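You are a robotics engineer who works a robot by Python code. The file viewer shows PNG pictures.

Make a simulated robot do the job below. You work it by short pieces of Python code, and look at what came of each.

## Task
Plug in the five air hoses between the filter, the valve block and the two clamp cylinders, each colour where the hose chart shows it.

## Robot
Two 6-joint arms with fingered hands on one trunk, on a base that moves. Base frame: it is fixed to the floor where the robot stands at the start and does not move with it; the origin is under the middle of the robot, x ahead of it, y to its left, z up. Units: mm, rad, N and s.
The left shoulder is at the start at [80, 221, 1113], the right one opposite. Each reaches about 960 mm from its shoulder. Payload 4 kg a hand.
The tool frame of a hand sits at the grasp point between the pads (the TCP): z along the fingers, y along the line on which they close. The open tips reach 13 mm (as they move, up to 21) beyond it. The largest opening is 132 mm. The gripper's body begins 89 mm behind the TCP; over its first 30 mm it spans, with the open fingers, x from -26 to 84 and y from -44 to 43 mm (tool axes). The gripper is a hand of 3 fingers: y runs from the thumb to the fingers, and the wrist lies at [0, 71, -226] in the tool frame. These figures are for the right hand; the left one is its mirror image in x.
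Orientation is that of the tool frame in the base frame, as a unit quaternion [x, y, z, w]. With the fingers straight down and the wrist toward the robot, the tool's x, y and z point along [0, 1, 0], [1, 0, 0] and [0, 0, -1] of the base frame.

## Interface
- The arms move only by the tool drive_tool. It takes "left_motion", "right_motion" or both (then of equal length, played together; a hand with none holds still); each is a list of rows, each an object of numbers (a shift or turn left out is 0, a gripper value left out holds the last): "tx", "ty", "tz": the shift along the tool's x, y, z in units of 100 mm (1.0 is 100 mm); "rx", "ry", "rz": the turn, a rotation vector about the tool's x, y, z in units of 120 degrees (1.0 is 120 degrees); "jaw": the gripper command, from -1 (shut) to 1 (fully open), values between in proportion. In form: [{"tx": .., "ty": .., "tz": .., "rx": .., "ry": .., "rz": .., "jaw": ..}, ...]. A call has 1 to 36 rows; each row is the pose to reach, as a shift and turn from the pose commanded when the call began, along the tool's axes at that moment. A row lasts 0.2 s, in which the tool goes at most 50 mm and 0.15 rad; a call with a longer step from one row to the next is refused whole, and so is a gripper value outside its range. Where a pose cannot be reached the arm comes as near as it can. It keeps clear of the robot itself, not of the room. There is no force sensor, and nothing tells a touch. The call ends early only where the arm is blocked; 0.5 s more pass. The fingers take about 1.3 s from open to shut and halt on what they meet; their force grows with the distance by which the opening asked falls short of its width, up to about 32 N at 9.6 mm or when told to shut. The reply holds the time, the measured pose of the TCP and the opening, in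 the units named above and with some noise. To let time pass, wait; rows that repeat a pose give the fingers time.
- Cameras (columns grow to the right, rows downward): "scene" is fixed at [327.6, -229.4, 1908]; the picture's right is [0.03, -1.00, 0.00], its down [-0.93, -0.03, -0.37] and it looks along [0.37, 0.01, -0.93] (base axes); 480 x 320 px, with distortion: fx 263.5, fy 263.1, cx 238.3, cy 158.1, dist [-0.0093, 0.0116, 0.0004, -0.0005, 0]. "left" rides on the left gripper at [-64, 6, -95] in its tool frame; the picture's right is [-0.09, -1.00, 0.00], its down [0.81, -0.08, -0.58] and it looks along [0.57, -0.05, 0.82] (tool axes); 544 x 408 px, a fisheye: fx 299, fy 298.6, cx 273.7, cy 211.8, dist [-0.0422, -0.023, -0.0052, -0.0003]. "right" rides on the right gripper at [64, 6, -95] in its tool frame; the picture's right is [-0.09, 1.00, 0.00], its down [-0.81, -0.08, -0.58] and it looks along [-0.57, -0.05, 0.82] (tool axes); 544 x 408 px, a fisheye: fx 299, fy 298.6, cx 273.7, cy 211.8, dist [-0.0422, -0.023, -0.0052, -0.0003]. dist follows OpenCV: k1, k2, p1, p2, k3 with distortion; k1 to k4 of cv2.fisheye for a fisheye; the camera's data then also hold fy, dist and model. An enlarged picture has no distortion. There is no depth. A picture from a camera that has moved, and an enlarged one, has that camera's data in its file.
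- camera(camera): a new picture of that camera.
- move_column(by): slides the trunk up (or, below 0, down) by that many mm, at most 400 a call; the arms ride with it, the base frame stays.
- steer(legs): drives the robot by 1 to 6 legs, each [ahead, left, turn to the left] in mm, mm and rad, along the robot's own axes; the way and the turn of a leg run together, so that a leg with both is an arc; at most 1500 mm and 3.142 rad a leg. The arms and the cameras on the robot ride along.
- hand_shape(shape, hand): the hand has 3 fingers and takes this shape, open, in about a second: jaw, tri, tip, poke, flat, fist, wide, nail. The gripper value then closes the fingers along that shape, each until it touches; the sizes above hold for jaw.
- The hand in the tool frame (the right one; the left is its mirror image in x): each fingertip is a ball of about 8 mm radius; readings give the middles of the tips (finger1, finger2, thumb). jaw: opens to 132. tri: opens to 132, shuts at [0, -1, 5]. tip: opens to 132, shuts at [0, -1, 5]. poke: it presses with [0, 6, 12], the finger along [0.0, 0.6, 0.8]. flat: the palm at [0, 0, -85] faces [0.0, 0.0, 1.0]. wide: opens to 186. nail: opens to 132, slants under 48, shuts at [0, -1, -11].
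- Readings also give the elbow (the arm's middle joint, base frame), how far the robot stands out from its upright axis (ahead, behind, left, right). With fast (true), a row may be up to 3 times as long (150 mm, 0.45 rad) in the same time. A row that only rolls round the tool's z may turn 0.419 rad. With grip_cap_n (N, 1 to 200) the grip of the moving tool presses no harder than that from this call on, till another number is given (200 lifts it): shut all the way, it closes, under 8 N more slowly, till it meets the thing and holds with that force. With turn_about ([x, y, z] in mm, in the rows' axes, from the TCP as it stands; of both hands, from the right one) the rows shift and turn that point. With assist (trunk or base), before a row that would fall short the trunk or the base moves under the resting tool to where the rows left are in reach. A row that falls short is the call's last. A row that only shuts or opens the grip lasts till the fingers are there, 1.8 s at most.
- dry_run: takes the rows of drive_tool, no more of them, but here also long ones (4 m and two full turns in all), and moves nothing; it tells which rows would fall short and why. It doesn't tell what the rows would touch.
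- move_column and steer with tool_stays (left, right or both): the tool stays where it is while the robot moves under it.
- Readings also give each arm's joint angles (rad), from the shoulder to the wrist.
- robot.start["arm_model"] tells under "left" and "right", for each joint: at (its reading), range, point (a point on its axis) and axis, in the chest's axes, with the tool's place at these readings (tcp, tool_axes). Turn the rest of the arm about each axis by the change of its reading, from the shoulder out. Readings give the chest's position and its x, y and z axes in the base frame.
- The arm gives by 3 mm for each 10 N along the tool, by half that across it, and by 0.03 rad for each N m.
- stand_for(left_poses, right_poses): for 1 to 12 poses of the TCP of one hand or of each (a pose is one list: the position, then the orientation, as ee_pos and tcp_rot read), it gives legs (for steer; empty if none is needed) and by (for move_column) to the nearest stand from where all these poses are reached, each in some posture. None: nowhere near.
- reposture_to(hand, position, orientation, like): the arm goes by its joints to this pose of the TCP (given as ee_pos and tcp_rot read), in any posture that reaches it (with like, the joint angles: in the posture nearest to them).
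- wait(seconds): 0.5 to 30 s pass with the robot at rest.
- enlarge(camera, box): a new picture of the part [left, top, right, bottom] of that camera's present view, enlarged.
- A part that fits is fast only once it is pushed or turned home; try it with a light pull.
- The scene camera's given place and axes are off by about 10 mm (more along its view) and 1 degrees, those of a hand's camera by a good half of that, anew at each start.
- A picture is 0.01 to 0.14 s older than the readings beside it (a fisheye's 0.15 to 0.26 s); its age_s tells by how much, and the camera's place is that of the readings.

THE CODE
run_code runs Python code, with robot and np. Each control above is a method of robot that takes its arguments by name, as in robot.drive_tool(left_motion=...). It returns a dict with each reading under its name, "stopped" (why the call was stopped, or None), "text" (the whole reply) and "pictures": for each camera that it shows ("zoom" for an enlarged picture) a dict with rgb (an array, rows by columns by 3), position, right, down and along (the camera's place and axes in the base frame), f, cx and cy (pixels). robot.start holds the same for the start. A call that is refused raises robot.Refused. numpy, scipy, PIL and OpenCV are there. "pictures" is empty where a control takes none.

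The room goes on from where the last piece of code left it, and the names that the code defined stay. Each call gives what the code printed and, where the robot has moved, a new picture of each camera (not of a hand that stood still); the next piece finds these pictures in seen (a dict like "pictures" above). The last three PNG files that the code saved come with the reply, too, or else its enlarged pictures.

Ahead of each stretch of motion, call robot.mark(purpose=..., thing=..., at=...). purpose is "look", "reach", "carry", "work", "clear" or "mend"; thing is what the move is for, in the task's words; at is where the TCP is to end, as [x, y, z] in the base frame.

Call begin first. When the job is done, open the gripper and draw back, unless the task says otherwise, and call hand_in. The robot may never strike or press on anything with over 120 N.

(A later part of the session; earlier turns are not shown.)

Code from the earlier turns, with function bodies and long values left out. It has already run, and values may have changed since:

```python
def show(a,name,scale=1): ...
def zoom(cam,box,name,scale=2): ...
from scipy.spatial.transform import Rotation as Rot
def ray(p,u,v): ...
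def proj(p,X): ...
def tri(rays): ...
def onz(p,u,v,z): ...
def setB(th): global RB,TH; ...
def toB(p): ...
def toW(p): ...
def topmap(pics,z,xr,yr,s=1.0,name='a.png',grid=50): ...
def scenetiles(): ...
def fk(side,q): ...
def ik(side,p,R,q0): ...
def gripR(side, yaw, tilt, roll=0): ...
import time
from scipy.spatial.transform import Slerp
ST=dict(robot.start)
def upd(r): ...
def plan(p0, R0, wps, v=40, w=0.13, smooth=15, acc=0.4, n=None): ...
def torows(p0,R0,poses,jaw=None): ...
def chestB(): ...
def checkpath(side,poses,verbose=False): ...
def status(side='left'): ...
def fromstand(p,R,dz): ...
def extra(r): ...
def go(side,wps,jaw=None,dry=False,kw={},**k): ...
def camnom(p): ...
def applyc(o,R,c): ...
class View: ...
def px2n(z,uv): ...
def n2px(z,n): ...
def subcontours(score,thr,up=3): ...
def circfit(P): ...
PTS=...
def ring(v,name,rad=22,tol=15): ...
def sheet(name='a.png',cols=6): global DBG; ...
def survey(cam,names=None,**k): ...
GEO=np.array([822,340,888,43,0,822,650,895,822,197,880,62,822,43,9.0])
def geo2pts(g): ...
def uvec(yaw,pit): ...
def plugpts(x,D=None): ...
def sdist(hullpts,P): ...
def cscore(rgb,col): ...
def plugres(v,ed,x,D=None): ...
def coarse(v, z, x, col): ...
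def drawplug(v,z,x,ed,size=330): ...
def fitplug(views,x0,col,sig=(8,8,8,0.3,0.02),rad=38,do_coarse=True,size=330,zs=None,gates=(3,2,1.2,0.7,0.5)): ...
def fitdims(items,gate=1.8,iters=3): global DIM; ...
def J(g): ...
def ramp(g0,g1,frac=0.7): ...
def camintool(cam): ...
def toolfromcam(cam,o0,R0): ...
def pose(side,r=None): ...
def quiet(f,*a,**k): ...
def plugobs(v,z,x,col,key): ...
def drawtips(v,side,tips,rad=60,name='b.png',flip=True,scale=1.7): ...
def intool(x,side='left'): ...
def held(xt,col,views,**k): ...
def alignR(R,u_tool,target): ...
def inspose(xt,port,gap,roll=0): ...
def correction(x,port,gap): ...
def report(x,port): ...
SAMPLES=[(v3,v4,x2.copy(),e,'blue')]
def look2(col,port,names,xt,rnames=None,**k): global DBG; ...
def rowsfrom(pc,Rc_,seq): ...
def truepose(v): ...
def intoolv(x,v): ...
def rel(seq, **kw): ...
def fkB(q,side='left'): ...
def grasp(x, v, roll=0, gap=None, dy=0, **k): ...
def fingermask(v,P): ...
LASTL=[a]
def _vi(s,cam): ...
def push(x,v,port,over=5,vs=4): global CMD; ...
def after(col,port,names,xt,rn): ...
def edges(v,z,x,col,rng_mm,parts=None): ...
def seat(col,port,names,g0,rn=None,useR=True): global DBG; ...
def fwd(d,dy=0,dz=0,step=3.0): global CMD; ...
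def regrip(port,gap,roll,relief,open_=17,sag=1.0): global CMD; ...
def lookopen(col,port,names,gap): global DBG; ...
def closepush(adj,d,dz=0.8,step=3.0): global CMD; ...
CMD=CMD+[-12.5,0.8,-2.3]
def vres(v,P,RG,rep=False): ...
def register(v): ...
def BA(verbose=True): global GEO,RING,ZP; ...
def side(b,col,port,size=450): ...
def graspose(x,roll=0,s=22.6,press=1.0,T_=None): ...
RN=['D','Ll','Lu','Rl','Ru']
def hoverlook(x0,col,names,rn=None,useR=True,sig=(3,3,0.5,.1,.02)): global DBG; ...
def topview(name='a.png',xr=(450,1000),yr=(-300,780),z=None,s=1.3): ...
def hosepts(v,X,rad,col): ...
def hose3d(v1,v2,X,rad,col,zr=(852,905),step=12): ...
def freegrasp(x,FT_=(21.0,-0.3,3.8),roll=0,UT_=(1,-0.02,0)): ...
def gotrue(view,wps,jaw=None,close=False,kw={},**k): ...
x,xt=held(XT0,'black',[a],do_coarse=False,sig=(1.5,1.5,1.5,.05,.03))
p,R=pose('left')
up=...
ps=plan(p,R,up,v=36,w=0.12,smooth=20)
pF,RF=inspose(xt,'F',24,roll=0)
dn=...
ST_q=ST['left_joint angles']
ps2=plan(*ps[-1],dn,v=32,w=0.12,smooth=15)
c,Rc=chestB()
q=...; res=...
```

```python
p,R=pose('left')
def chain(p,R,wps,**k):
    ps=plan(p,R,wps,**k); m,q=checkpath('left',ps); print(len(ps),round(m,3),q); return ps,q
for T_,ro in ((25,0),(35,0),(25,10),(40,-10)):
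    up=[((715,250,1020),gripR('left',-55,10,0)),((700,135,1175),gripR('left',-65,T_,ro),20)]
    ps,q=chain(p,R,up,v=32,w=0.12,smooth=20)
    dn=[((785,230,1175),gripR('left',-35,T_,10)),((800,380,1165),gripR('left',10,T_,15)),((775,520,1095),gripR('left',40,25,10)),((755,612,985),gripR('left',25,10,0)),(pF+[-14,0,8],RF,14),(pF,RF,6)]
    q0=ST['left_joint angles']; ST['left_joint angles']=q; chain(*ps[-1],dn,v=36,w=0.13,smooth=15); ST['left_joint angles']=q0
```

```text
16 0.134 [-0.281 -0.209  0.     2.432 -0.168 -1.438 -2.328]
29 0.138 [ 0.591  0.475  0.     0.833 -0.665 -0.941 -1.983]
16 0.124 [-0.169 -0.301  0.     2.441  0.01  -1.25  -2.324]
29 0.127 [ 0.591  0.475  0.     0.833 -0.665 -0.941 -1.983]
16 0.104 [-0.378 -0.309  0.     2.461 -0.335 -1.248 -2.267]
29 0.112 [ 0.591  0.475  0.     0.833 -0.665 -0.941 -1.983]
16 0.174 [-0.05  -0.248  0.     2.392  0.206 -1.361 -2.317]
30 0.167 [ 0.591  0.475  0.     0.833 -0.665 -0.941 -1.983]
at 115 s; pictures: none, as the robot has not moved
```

```python
up=[((715,250,1020),gripR('left',-55,10,0)),((700,135,1175),gripR('left',-65,25,0),20)]
robot.mark(purpose='carry',thing='black air hose, draw its hanging end back onto the bench',at=toW((700,135,1175)).tolist())
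r=go('left',up,v=30,w=0.12,smooth=20); print(r['left_fingertips']); time.sleep(1.0)
vs3=topview()
```

```text
t 119.0 left B [ 698.4  134.3 1174.4] gap 11.7 q [-0.295 -0.213  0.     2.442 -0.182 -1.443 -2.316] stopped None
left joints allow a turn about the tool's z of: [0.524, -0.698]
 rows 16 err [-1.6 -0.7 -0.5] rot [ 0.001 -0.     0.003]
[[-12.3, 14.1, 5.3], [11.7, 14.0, 4.2], [-0.1, -11.5, 3.5]]
at 121 s; pictures: scene, left, a.png
```

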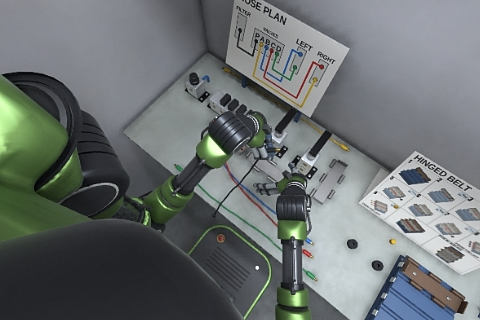

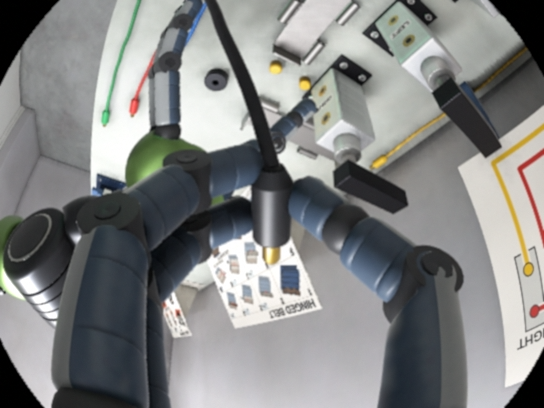

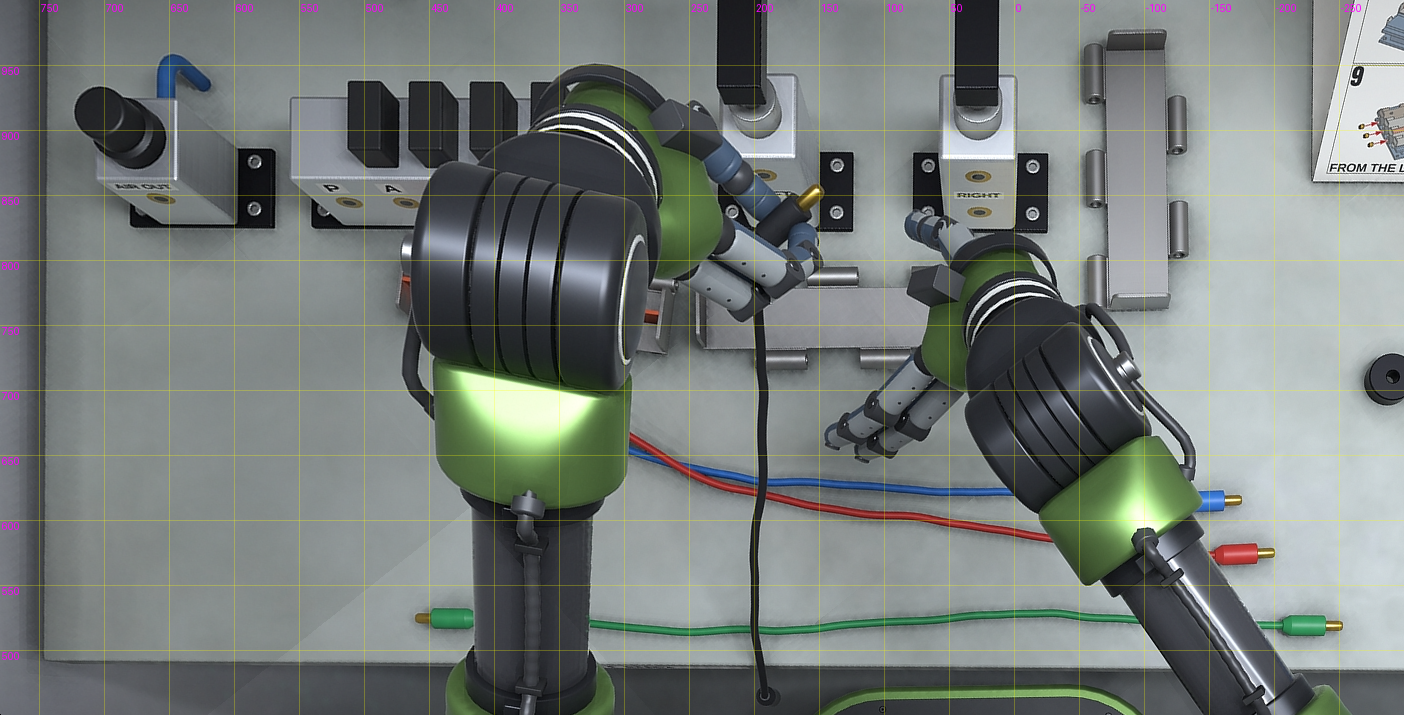

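```python
a=View('left'); DBG=[]
x,xt=held(xt,'black',[a],do_coarse=False,sig=(1.5,1.5,1.5,.05,.03)); DBG=[]
pF,RF=inspose(xt,'F',25,roll=0); pF=pF+[0,0,0.5]; p,R=pose('left')
dn=[((775,240,1172),gripR('left',-30,25,8),22),((785,400,1150),gripR('left',15,25,12),24),((760,540,1075),gripR('left',38,22,8)),((752,615,975),gripR('left',20,8,0)),(pF+[-18,0,8],RF,16),(pF+[-8,0,0],RF,10),(pF,RF,6)]
ps,q=chain(p,R,dn,v=34,w=0.13,smooth=8)
robot.mark(purpose='carry',thing='black air hose, plug to the filter',at=toW(pF).tolist())
r=go('left',dn,v=34,w=0.13,smooth=8); print(r['left_fingertips']); time.sleep(1.0)
x=look2('black','F',['F','P','A'],xt,rnames=RN+['P','A'],do_coarse=False,sig=(3,3,3,.05,.03)); print(intoolv(x,SAMPLES[-1][0]))
vs3=topview('b.png')
```

```text
black face [ 706.23  117.37 1180.84] yaw -59.1 pitch 27.4 sd [0.2  0.36 0.19] [0.2 0.7] n [77] rms [0.5]
 in tool [19.74  0.16  1.91] [ 0.995 -0.089 -0.044]
30 0.134 [ 0.587  0.489  0.     0.811 -0.678 -0.956 -1.984]
t 128.4 left B [782.1 629.2 910. ] gap 11.8 q [ 0.585  0.468  0.     0.857 -0.667 -0.976 -1.998] stopped None
left joints allow a turn about the tool's z of: [0.698, -0.698]
 rows 30 err [-0.4  0.3 -0.4] rot [-0.002 -0.001  0.002]
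[[-12.3, 14.1, 5.3], [11.7, 14.0, 4.2], [-0.1, -11.5, 3.5]]
 reg left ['F', 'P', 'A'] [-0.63  0.45  1.34] [-0.2  0.4  0.7] cost 2.2
 reg right ['D', 'Ll', 'Lu', 'Rl', 'Ru', 'P', 'A'] [0.38 0.63 0.72] [ 0.4 -0.5 -0.8] cost 1.8
black face [802.11 626.6  907.61] yaw 0.0 pitch -0.6 sd [0.17 0.04 0.19] [0.2 0.7] n [69, 26] rms [0.38, 0.35]
 F: face gap 24.95; tip off y -0.22 z 0.32; face off y -0.30 z 0.46; yaw 0.3 pitch -0.6
 in tool [20.255  0.727  1.536] [ 0.995 -0.094 -0.032]
(array([19.047,  0.246,  0.712]), array([ 0.995, -0.094, -0.032]))
at 128 s; pictures: scene, left, a.png, b.png
```

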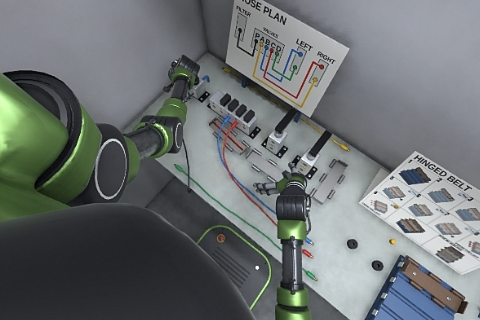

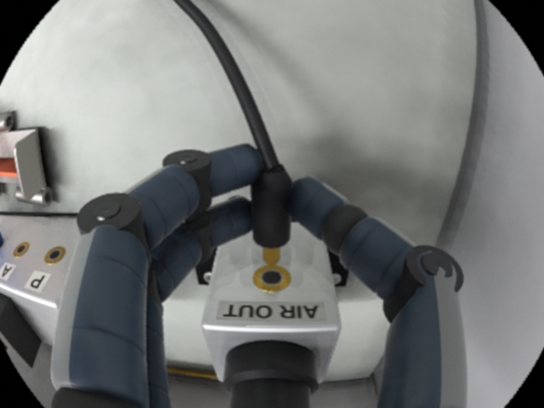

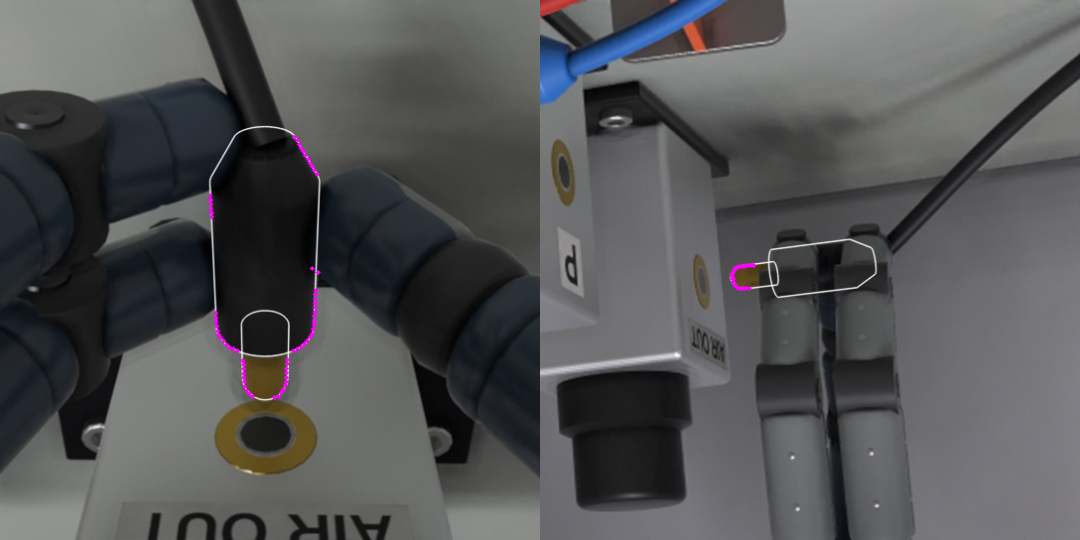

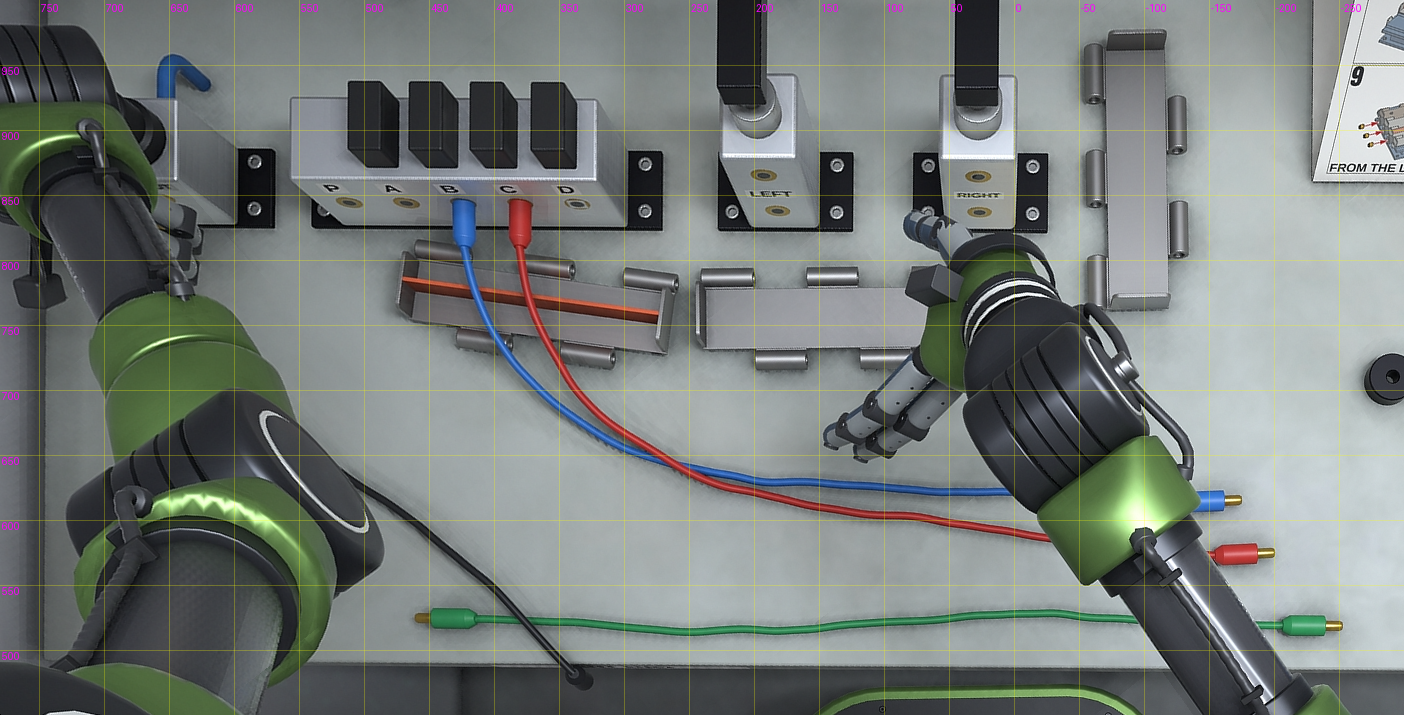

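```python
p,R=pose('left'); xtF=intoolv(x,SAMPLES[-1][0]); pF_,RF_=p.copy(),R.copy()
up=[((750,600,990),gripR('left',18,10,0)),((760,450,1120),gripR('left',10,25,12)),((812,320,1222),gripR('left',-8,32,14),18)]
ps,q=chain(p,R,up,v=38,w=0.13,smooth=15)
robot.mark(purpose='mend',thing='black air hose, draw its hanging plug onto the bench',at=toW((812,320,1222)).tolist())
r=go('left',up,v=38,w=0.13,smooth=15); print(r['left_fingertips']); time.sleep(1.0)
vs3=topview('a.png')
b=View('right'); z=b.zoom([600,330,880],150); show(z['rgb'][::-1,::-1],'b.png',1.5)
```

```text
21 0.311 [-0.13   0.01   0.     2.254 -0.878 -1.546 -1.782]
t 133.7 left B [ 811.5  318.5 1222.8] gap 11.8 q [-0.131  0.009  0.     2.264 -0.876 -1.552 -1.785] stopped None
left joints allow a turn about the tool's z of: [1.047, -0.698]
 rows 21 err [-0.5 -1.5  0.8] rot [-0.003  0.    -0.003]
[[-12.3, 14.1, 5.3], [11.7, 14.0, 4.2], [-0.1, -11.5, 3.5]]
at 134 s; pictures: scene, left, a.png, b.png
```

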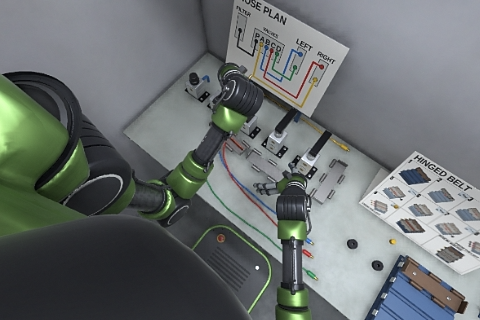

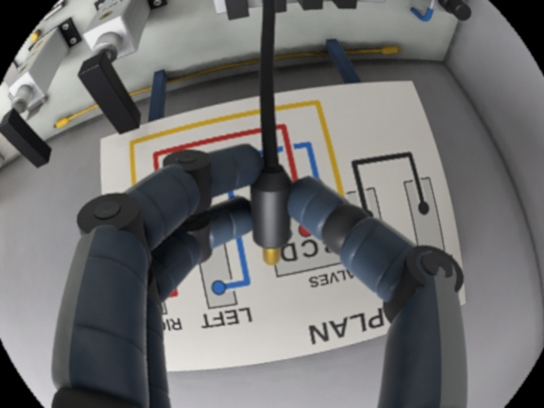

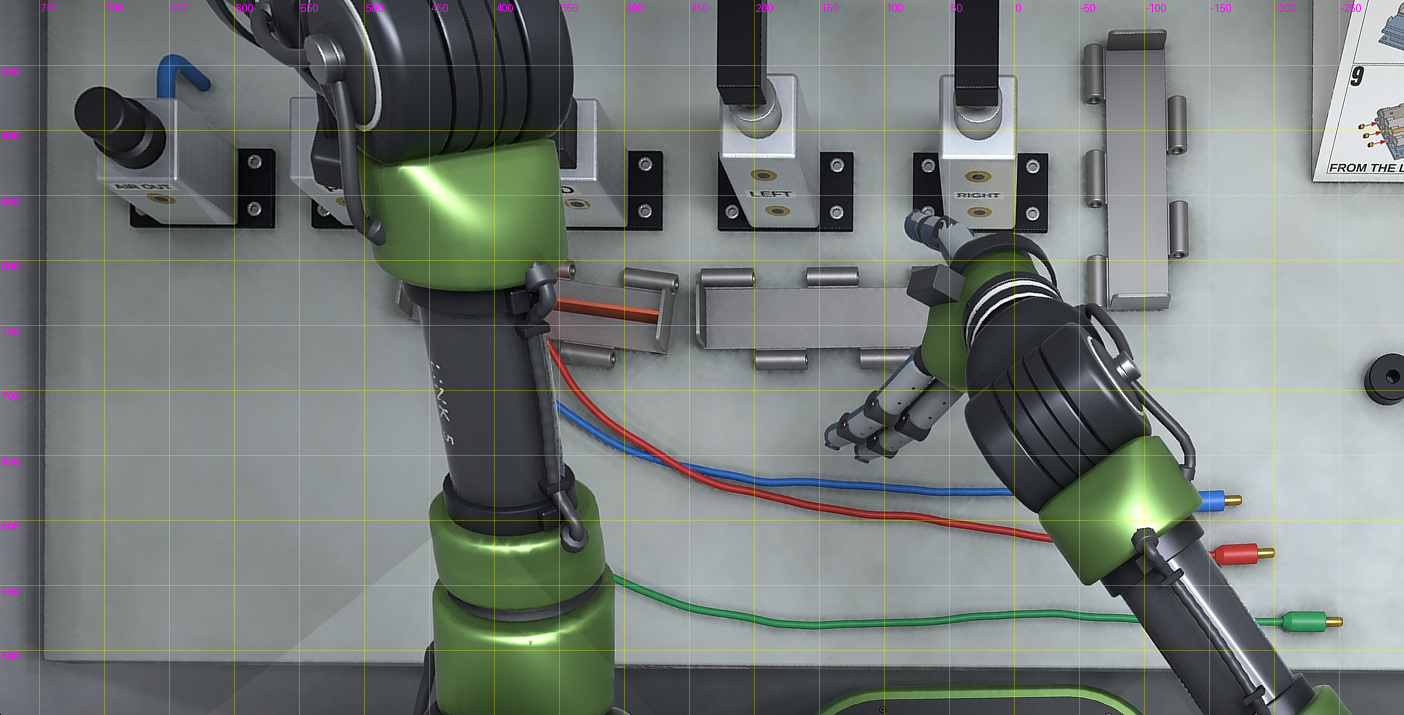

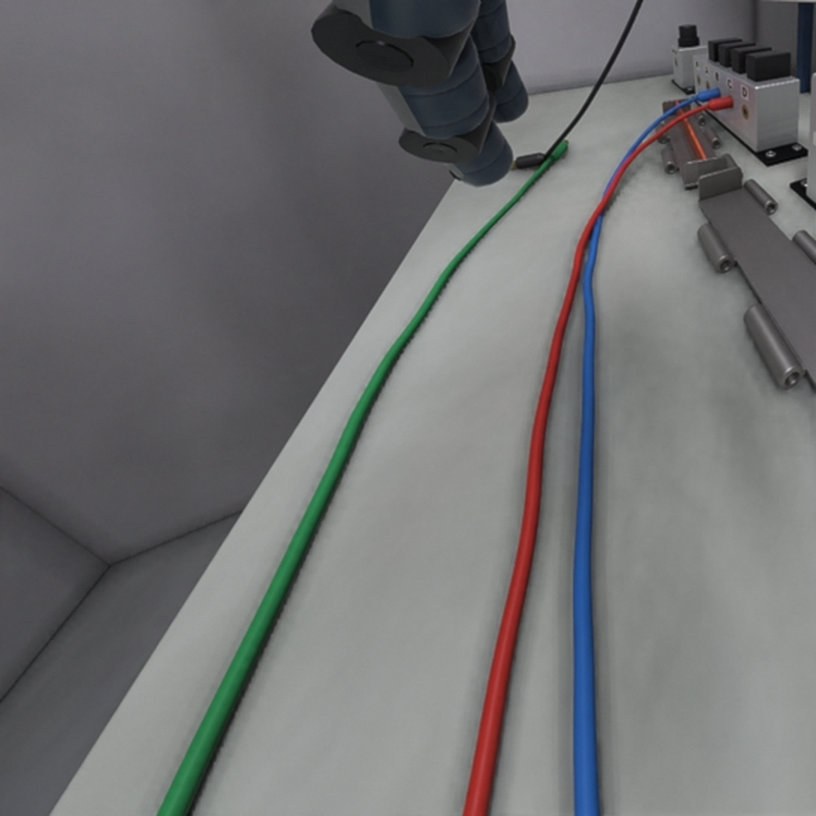

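```python
p,R=pose('left')
for yaw,T_,ro in ((-30,35,10),(-45,35,0),(-20,40,18),(-60,35,-5)):
    up=[((785,310,1280),gripR('left',(yaw-8)/2,35,(ro+14)/2)),((752,175,1282),gripR('left',yaw,T_,ro))]
    ps,q=chain(p,R,up,v=16,w=0.1,smooth=15)
```

```text
15 0.036 [-0.438 -0.03   0.     2.528 -0.769 -1.67  -1.923]
15 0.024 [-0.178  0.016  0.     2.541 -0.269 -1.692 -2.124]
15 0.08 [-0.598 -0.079  0.     2.472 -1.088 -1.633 -1.725]
16 0.075 [-0.014  0.091  0.     2.472  0.093 -1.746 -2.315]
at 134 s; pictures: none, as the robot has not moved
```

```python
up=[((790,310,1280),gripR('left',-14,36,16)),((758,175,1282),gripR('left',-20,40,18))]
robot.mark(purpose='mend',thing='black air hose, lay its free plug clear of the edge',at=toW((758,175,1282)).tolist())
r=go('left',up,v=16,w=0.1,smooth=15); print(r['left_fingertips']); time.sleep(1.0)
vs3=topview('a.png')
b=View('right'); z=b.zoom([680,280,890],150); show(z['rgb'][::-1,::-1],'b.png',1.5)
```

```text
t 137.4 left B [ 759.6  173.3 1281.1] gap 11.8 q [-0.595 -0.066  0.     2.461 -1.087 -1.63  -1.73 ] stopped None
left joints allow a turn about the tool's z of: [1.222, -0.524]
 rows 15 err [ 1.7 -1.5 -0.8] rot [ 0.003  0.003 -0.002]
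[[-12.3, 14.1, 5.3], [11.7, 14.0, 4.2], [-0.1, -11.5, 3.5]]
at 140 s; pictures: scene, left, a.png, b.png
```

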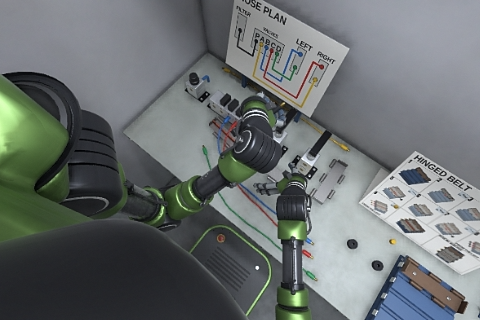

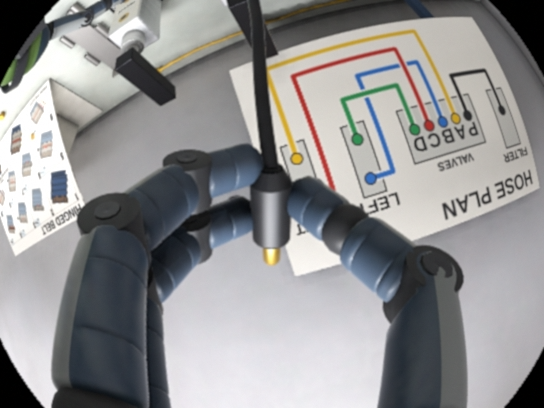

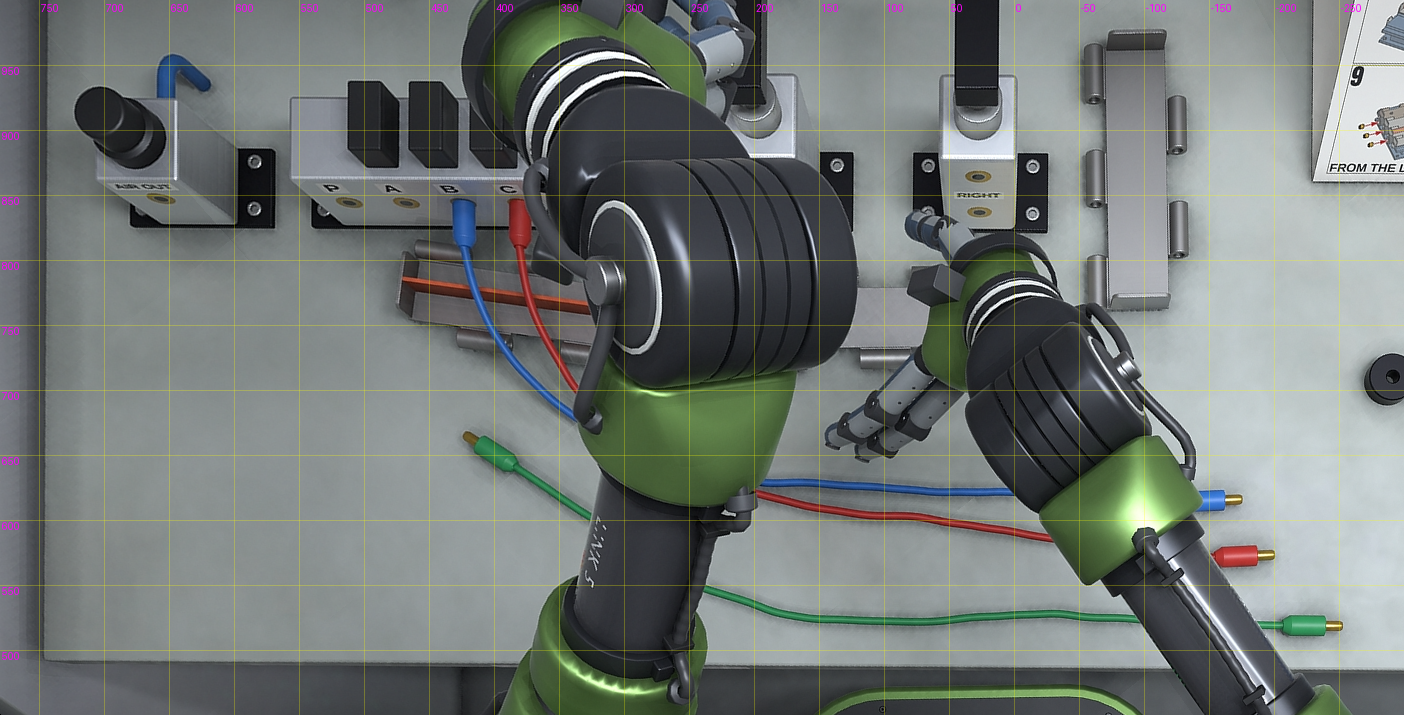

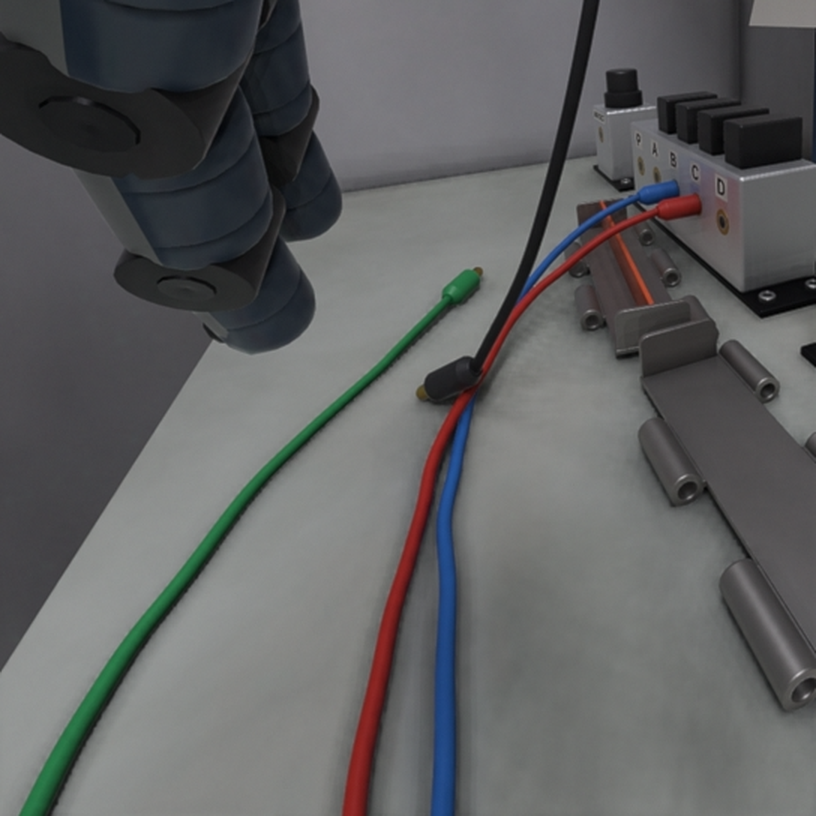

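```python
p,R=pose('left'); pF,RF=inspose(xtF,'F',24,roll=0); pF=pF+(pF_-inspose(xtF,'F',24.95,roll=0)[0])*0.5
dn=[((752,300,1238),gripR('left',0,38,20)),((735,420,1160),gripR('left',25,30,16)),((735,545,1050),gripR('left',32,18,6)),((750,615,958),gripR('left',15,6,0)),(pF+[-18,0,8],RF,16),(pF+[-8,0,0],RF,10),(pF,RF,6)]
ps,q=chain(p,R,dn,v=34,w=0.13,smooth=10)
robot.mark(purpose='carry',thing='black air hose, plug to the filter',at=toW(pF).tolist())
r=go('left',dn,v=34,w=0.13,smooth=10); print(r['left_fingertips']); time.sleep(1.0)
x=look2('black','F',['F','P','A'],xtF,rnames=RN+['P','A'],do_coarse=False,sig=(3,3,3,.05,.03)); print(intoolv(x,SAMPLES[-1][0]))
vs3=topview('b.png')
```

```text
25 0.117 [ 0.587  0.485  0.     0.814 -0.672 -0.944 -1.983]
t 146.3 left B [782.1 631.5 910.3] gap 11.8 q [ 0.593  0.463  0.     0.864 -0.661 -0.96  -2.002] stopped None
left joints allow a turn about the tool's z of: [0.698, -0.698]
 rows 25 err [-1.5  2.4  1.1] rot [ 0.    -0.002  0.004]
[[-12.3, 14.1, 5.3], [11.7, 14.0, 4.2], [-0.1, -11.5, 3.5]]
 reg left ['F', 'P', 'A'] [ 0.82 -0.12  1.26] [0.4 0.6 0.4] cost 2.8
 reg right ['D', 'Ll', 'Lu', 'Rl', 'Ru', 'P', 'A'] [1.55 0.43 1.02] [-0.4 -0.9  0.5] cost 3.0
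black face [802.13 630.37 907.81] yaw 0.6 pitch -0.1 sd [0.17 0.05 0.17] [0.1 0.6] n [71, 29] rms [0.37, 0.42]
 F: face gap 24.96; tip off y 3.67 z 0.64; face off y 3.47 z 0.66; yaw 0.9 pitch -0.1
 in tool [20.119 -0.747  1.89 ] [ 0.994 -0.105 -0.029]
(array([19.62 ,  0.195,  0.751]), array([ 0.994, -0.105, -0.029]))
at 146 s; pictures: scene, left, a.png, b.png
```

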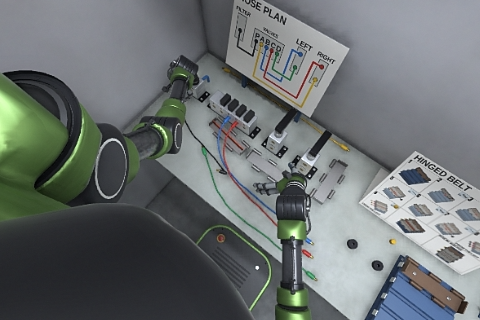

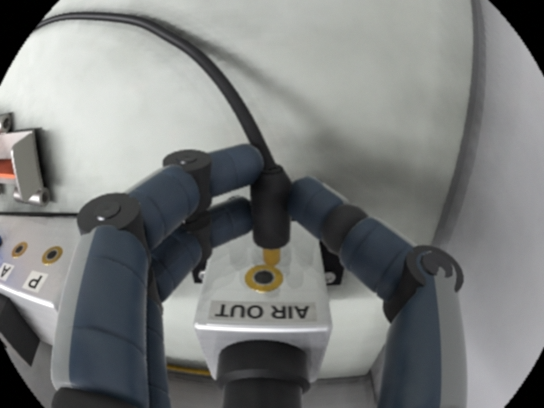

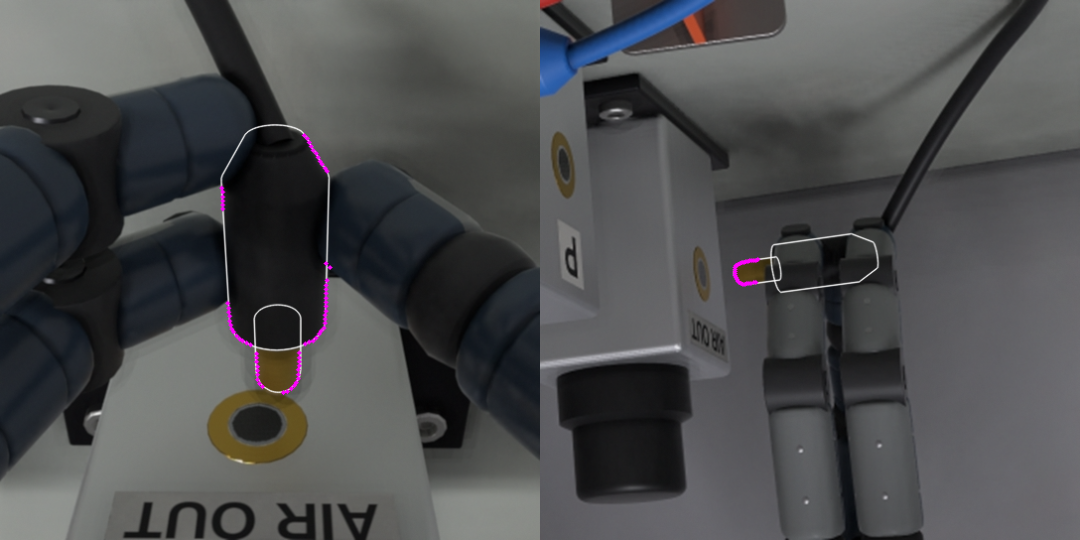

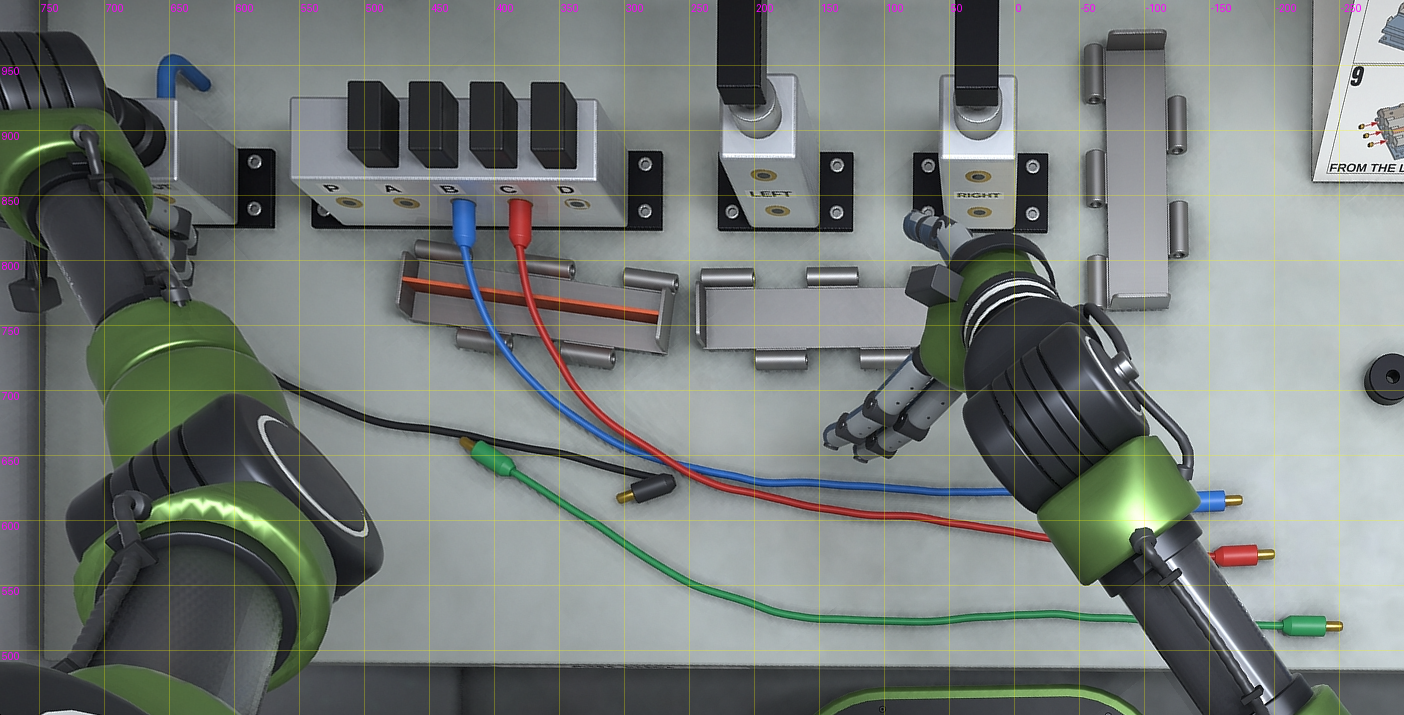

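```python
def tomouth(x,view,port,gap=17.0):
    global CMD
    ax=uvec(GEO[4],0); p0,R0=truepose(view); xt=intoolv(x,view); R1=alignR(R0,xt[1],ax); p1=PTS[port]-ax*gap-R1@xt[0]
    n=max(2,int(np.ceil(np.linalg.norm(p1-p0)/3.5))); sl=Slerp([0,1],Rot.from_matrix([R0,R1])); d=p1-p0; al=ax*(d@ax); lt=d-al
    poses=[(p0+al*(i+1)/n+lt*min(1,(i+1)/(n-1)),sl(min(1,(i+1)/(n-1))).as_matrix()) for i in range(n)]
    r=upd(robot.drive_tool(left_motion=torows(p0,R0,poses))); status(); extra(r); CMD=p1; time.sleep(0.6); return xt
robot.mark(purpose='work',thing='black air hose, push into the filter',at=toW(pF+[25,0,0]).tolist())
xt=tomouth(x,SAMPLES[-1][0],'F')
x=look2('black','F',['F','P','A'],xt,rnames=RN+['P','A'],do_coarse=False,sig=(2,2,2,.02,.02)); a=SAMPLES[-1][0]; print(intoolv(x,a))
z=a.zoom(PTS['F']-[8,0,0],18); show(z['rgb'][::-1,::-1],'b.png',1.0)
```

```text
t 147.5 left B [790.3 628.2 909.8] gap 11.8 q [ 0.579  0.475  0.     0.845 -0.665 -0.951 -1.995] stopped None
left joints allow a turn about the tool's z of: [0.698, -0.698]
 reg left ['F', 'P', 'A'] [-0.92  0.06  0.37] [-0.  -0.9 -1.5] cost 3.0
 reg right ['D', 'Ll', 'Lu', 'Rl', 'Ru', 'P', 'A'] [1.47 0.4  1.09] [-0.3 -0.9  0.6] cost 3.0
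black face [810.03 625.02 908.12] yaw -0.1 pitch 0.9 sd [0.16 0.05 0.18] [0.2 0.6] n [69, 31] rms [0.4, 0.59]
 F: face gap 17.02; tip off y -1.78 z 1.17; face off y -1.83 z 0.97; yaw 0.2 pitch 0.9
 in tool [20.111  1.091  1.017] [ 0.993 -0.11  -0.044]
(array([19.75 ,  0.11 ,  0.759]), array([ 0.993, -0.109, -0.044]))
at 148 s; pictures: scene, left, a.png, b.png
```

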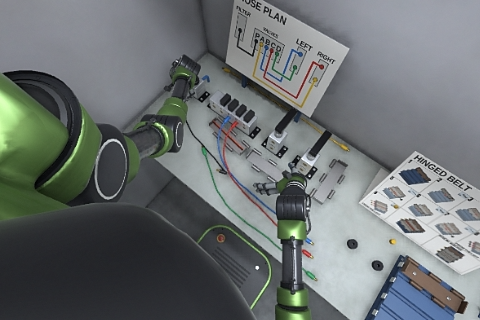

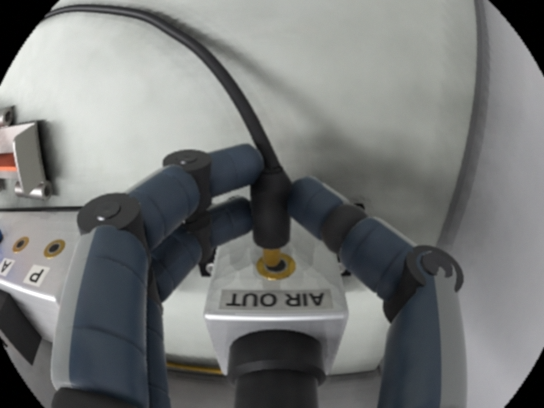

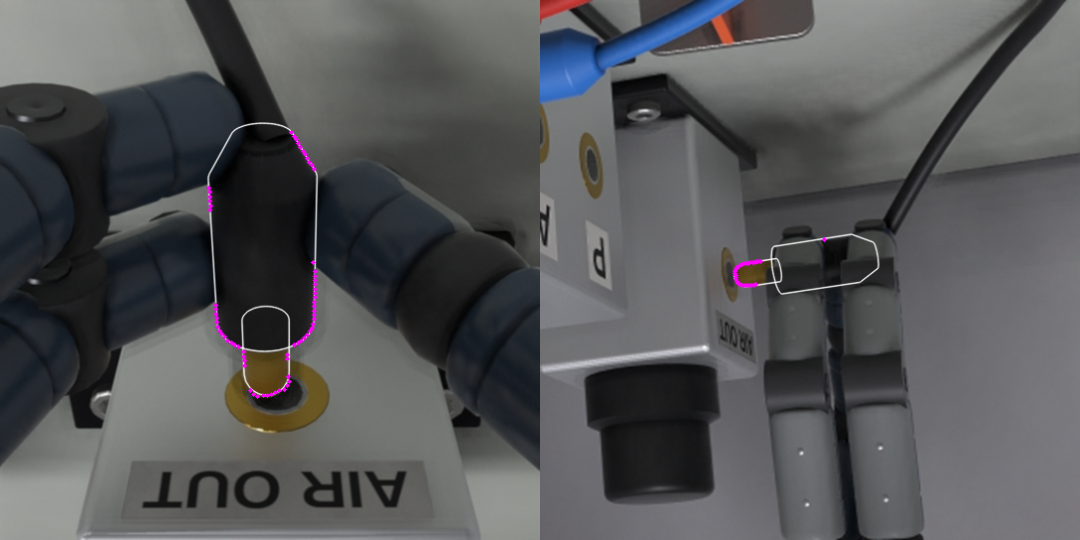

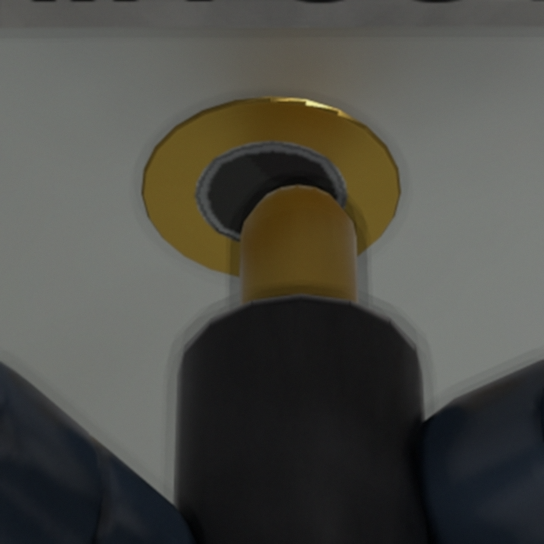

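```python
def enter(x,port,togap=9.0):
    global CMD
    ax=uvec(GEO[4],0); t=x[:3]+uvec(x[3],x[4])*13-PTS[port]; lt=-(t-ax*(t@ax)); gap=(PTS[port]-x[:3])@ax; d=gap-togap; n=int(np.ceil(d/2.7))
    seq=([(lt,None)] if np.linalg.norm(lt)>0.5 else [])+[(lt+ax*d*(i+1)/n,None) for i in range(n)]
    rel(seq); CMD=truepose(LASTL[0])[0] if False else CMD+lt+ax*d
CMD=truepose(a)[0].copy()
enter(x,'F',8.5)
g=seat('black','F',['F','P','A'],9,rn=RN+['P','A'])
```

```text
t 148.9 left B [798.  630.9 908.5] gap 11.9 q [ 0.574  0.511  0.     0.778 -0.679 -0.934 -1.969] stopped None
left joints allow a turn about the tool's z of: [0.698, -0.524]
 moved [ 7.85  2.56 -1.11] [[-12.3, 14.1, 5.3], [11.7, 14.0, 4.2], [-0.1, -11.5, 3.5]]
 F gap by rim 10.80 hand [797.3 629.5 907.9] give [ 1.7 -0.4  0.4] face in tool x 19.1 chest [ 276.9   37.1 1575.3]
at 149 s; pictures: scene, left, b.png
```

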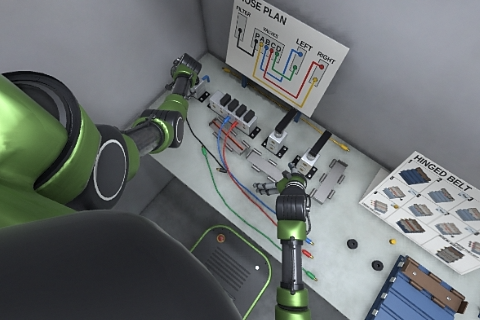

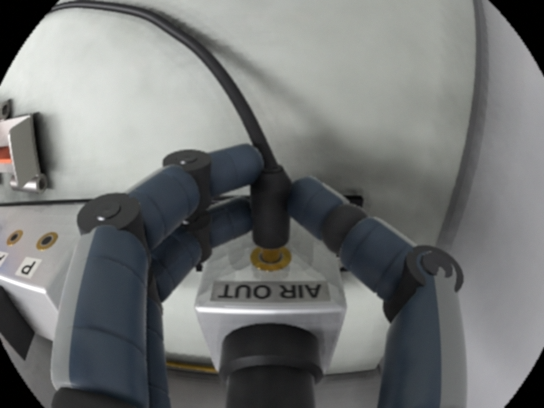

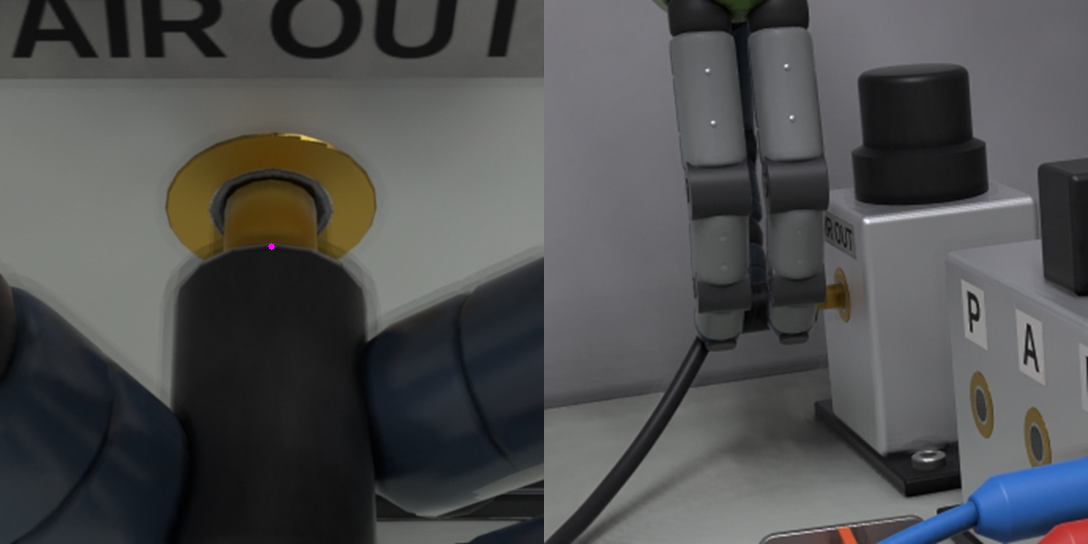

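```python
def pushhome(gap,give=7,rise=0.22,step=3.0,close=True):
    global CMD
    ax=uvec(GEO[4],0); d=gap+give; n=int(np.ceil(d/step)); seq=[([0,0,0],-1)] if close else []
    for i in range(n):
        s=d*(i+1)/n; load=min(give,max(0,s-(gap-6))); seq.append((ax*s+[0,0,rise*load],None))
    rel(seq,grip_cap_n=200); CMD=CMD+seq[-1][0]
pushhome(10.8,give=5)
g=seat('black','F',['F','P','A'],6,rn=RN+['P','A'])
```

```text
t 150.9 left B [807.9 629.1 908.6] gap 11.8 q [ 0.56   0.574  0.     0.668 -0.707 -0.915 -1.925] stopped None
left joints allow a turn about the tool's z of: [0.698, -0.349]
 moved [ 9.86 -1.83 -0.03] [[-12.3, 14.1, 5.3], [11.7, 14.0, 4.2], [0.2, -9.9, 1.6]]
 F gap by rim 2.00 hand [806.7 629.4 907.5] give [ 8.1 -0.4  1.9] face in tool x 18.6 chest [ 275.2   37.8 1575.7]
at 151 s; pictures: scene, left, b.png
```

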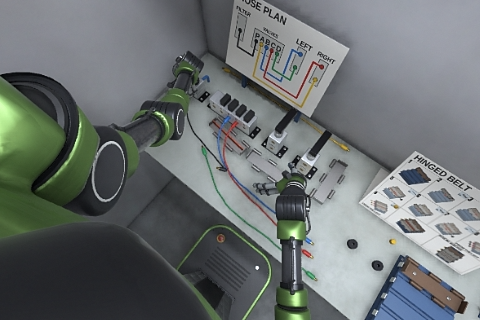

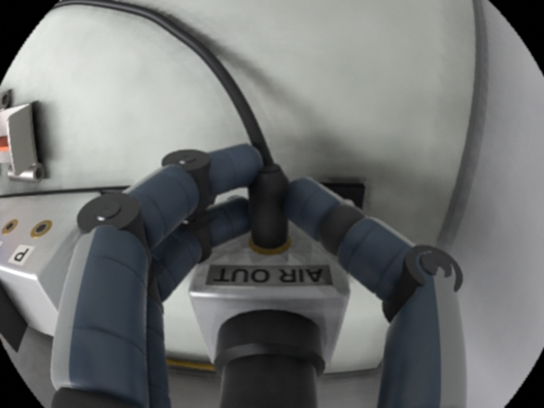

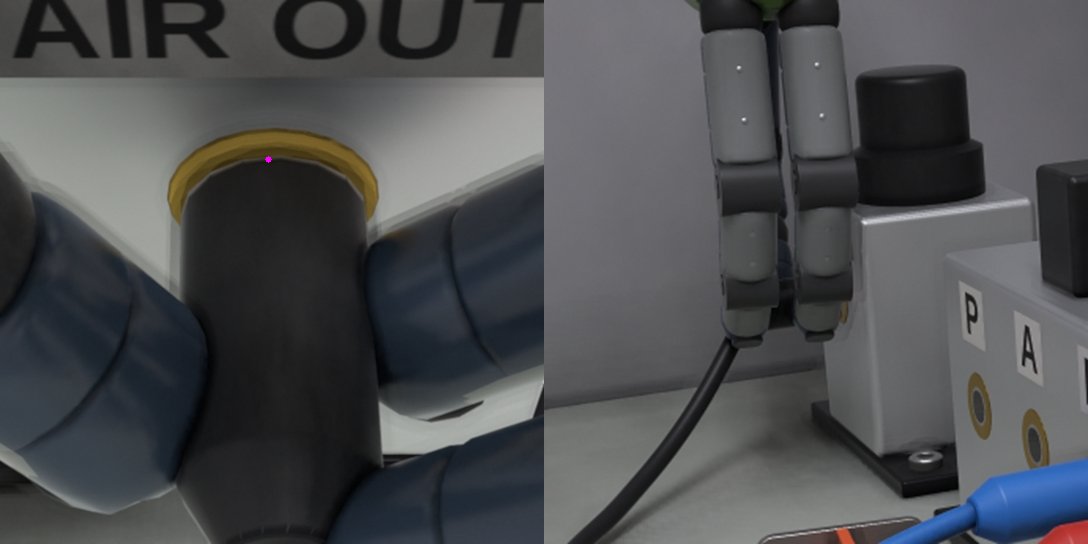

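```python
fwd(3.5,dz=0.5,step=2)
g=seat('black','F',['F','P','A'],2,rn=RN+['P','A'])
```

```text
t 151.7 left B [808.1 629.3 908.6] gap 11.8 q [ 0.559  0.585  0.     0.648 -0.712 -0.909 -1.916] stopped None
left joints allow a turn about the tool's z of: [0.698, -0.349]
 moved [ 0.15  0.21 -0.  ] [[-12.3, 14.1, 5.3], [11.7, 14.0, 4.2], [0.2, -9.9, 1.6]]
 F gap by rim 0.90 hand [808.5 629.5 907.4] give [ 9.8 -0.6  2.5] face in tool x 17.9 chest [ 274.4   37.7 1574.5]
at 152 s; pictures: scene, b.png
```

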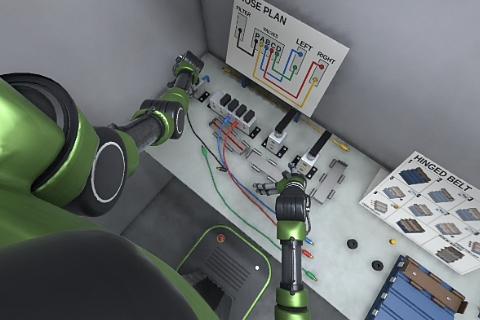

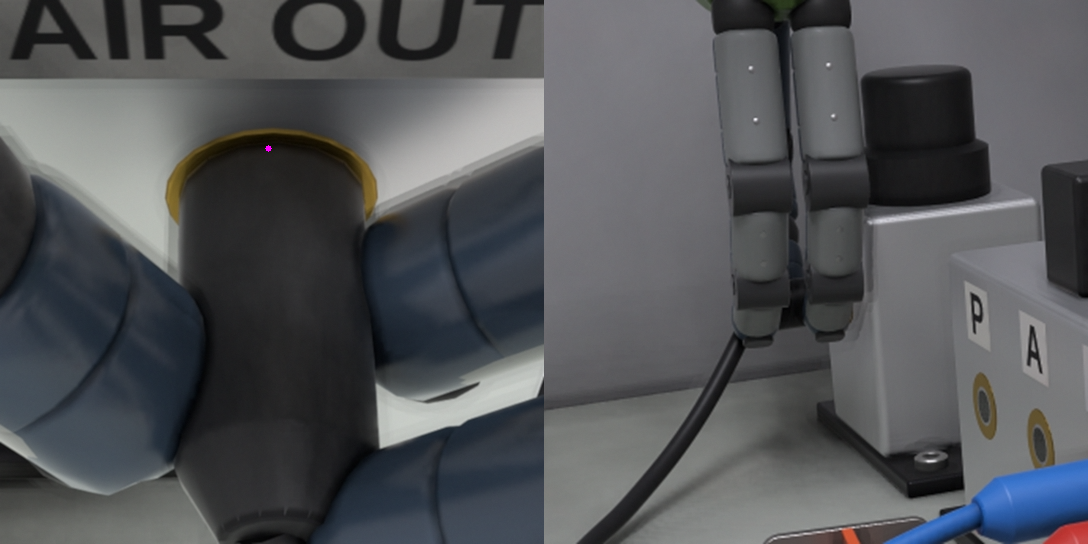

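```python
def tug(give,dz,dy=0,extra_=5.0):
    global CMD
    ax=uvec(GEO[4],0); d=give+extra_; v=-ax*d+[0,dy,-dz]; n=int(np.ceil(d/5)); rel([(v*(i+1)/n,None) for i in range(n)]); CMD=CMD+v
robot.mark(purpose='work',thing='black air hose, light pull at the filter',at=toW(pose('left')[0]).tolist())
tug(9.8,2.2,0.5)
g=seat('black','F',['F','P','A'],2,rn=RN+['P','A'])
vs3=topview('a.png',xr=(470,850),yr=(100,700),s=2.2)
```

```text
t 152.8 left B [806.8 629.5 908.6] gap 11.8 q [ 0.569  0.539  0.     0.731 -0.689 -0.918 -1.948] stopped None
left joints allow a turn about the tool's z of: [0.698, -0.349]
 moved [-1.24  0.19  0.02] [[-12.3, 14.1, 5.3], [11.7, 14.0, 4.2], [0.2, -9.9, 1.6]]
 F gap by rim 1.00 hand [807.8 629.6 907.6] give [-4.3 -0.1  0.1] face in tool x 18.5 chest [ 281.    36.3 1575.7]
at 153 s; pictures: scene, b.png, a.png
```

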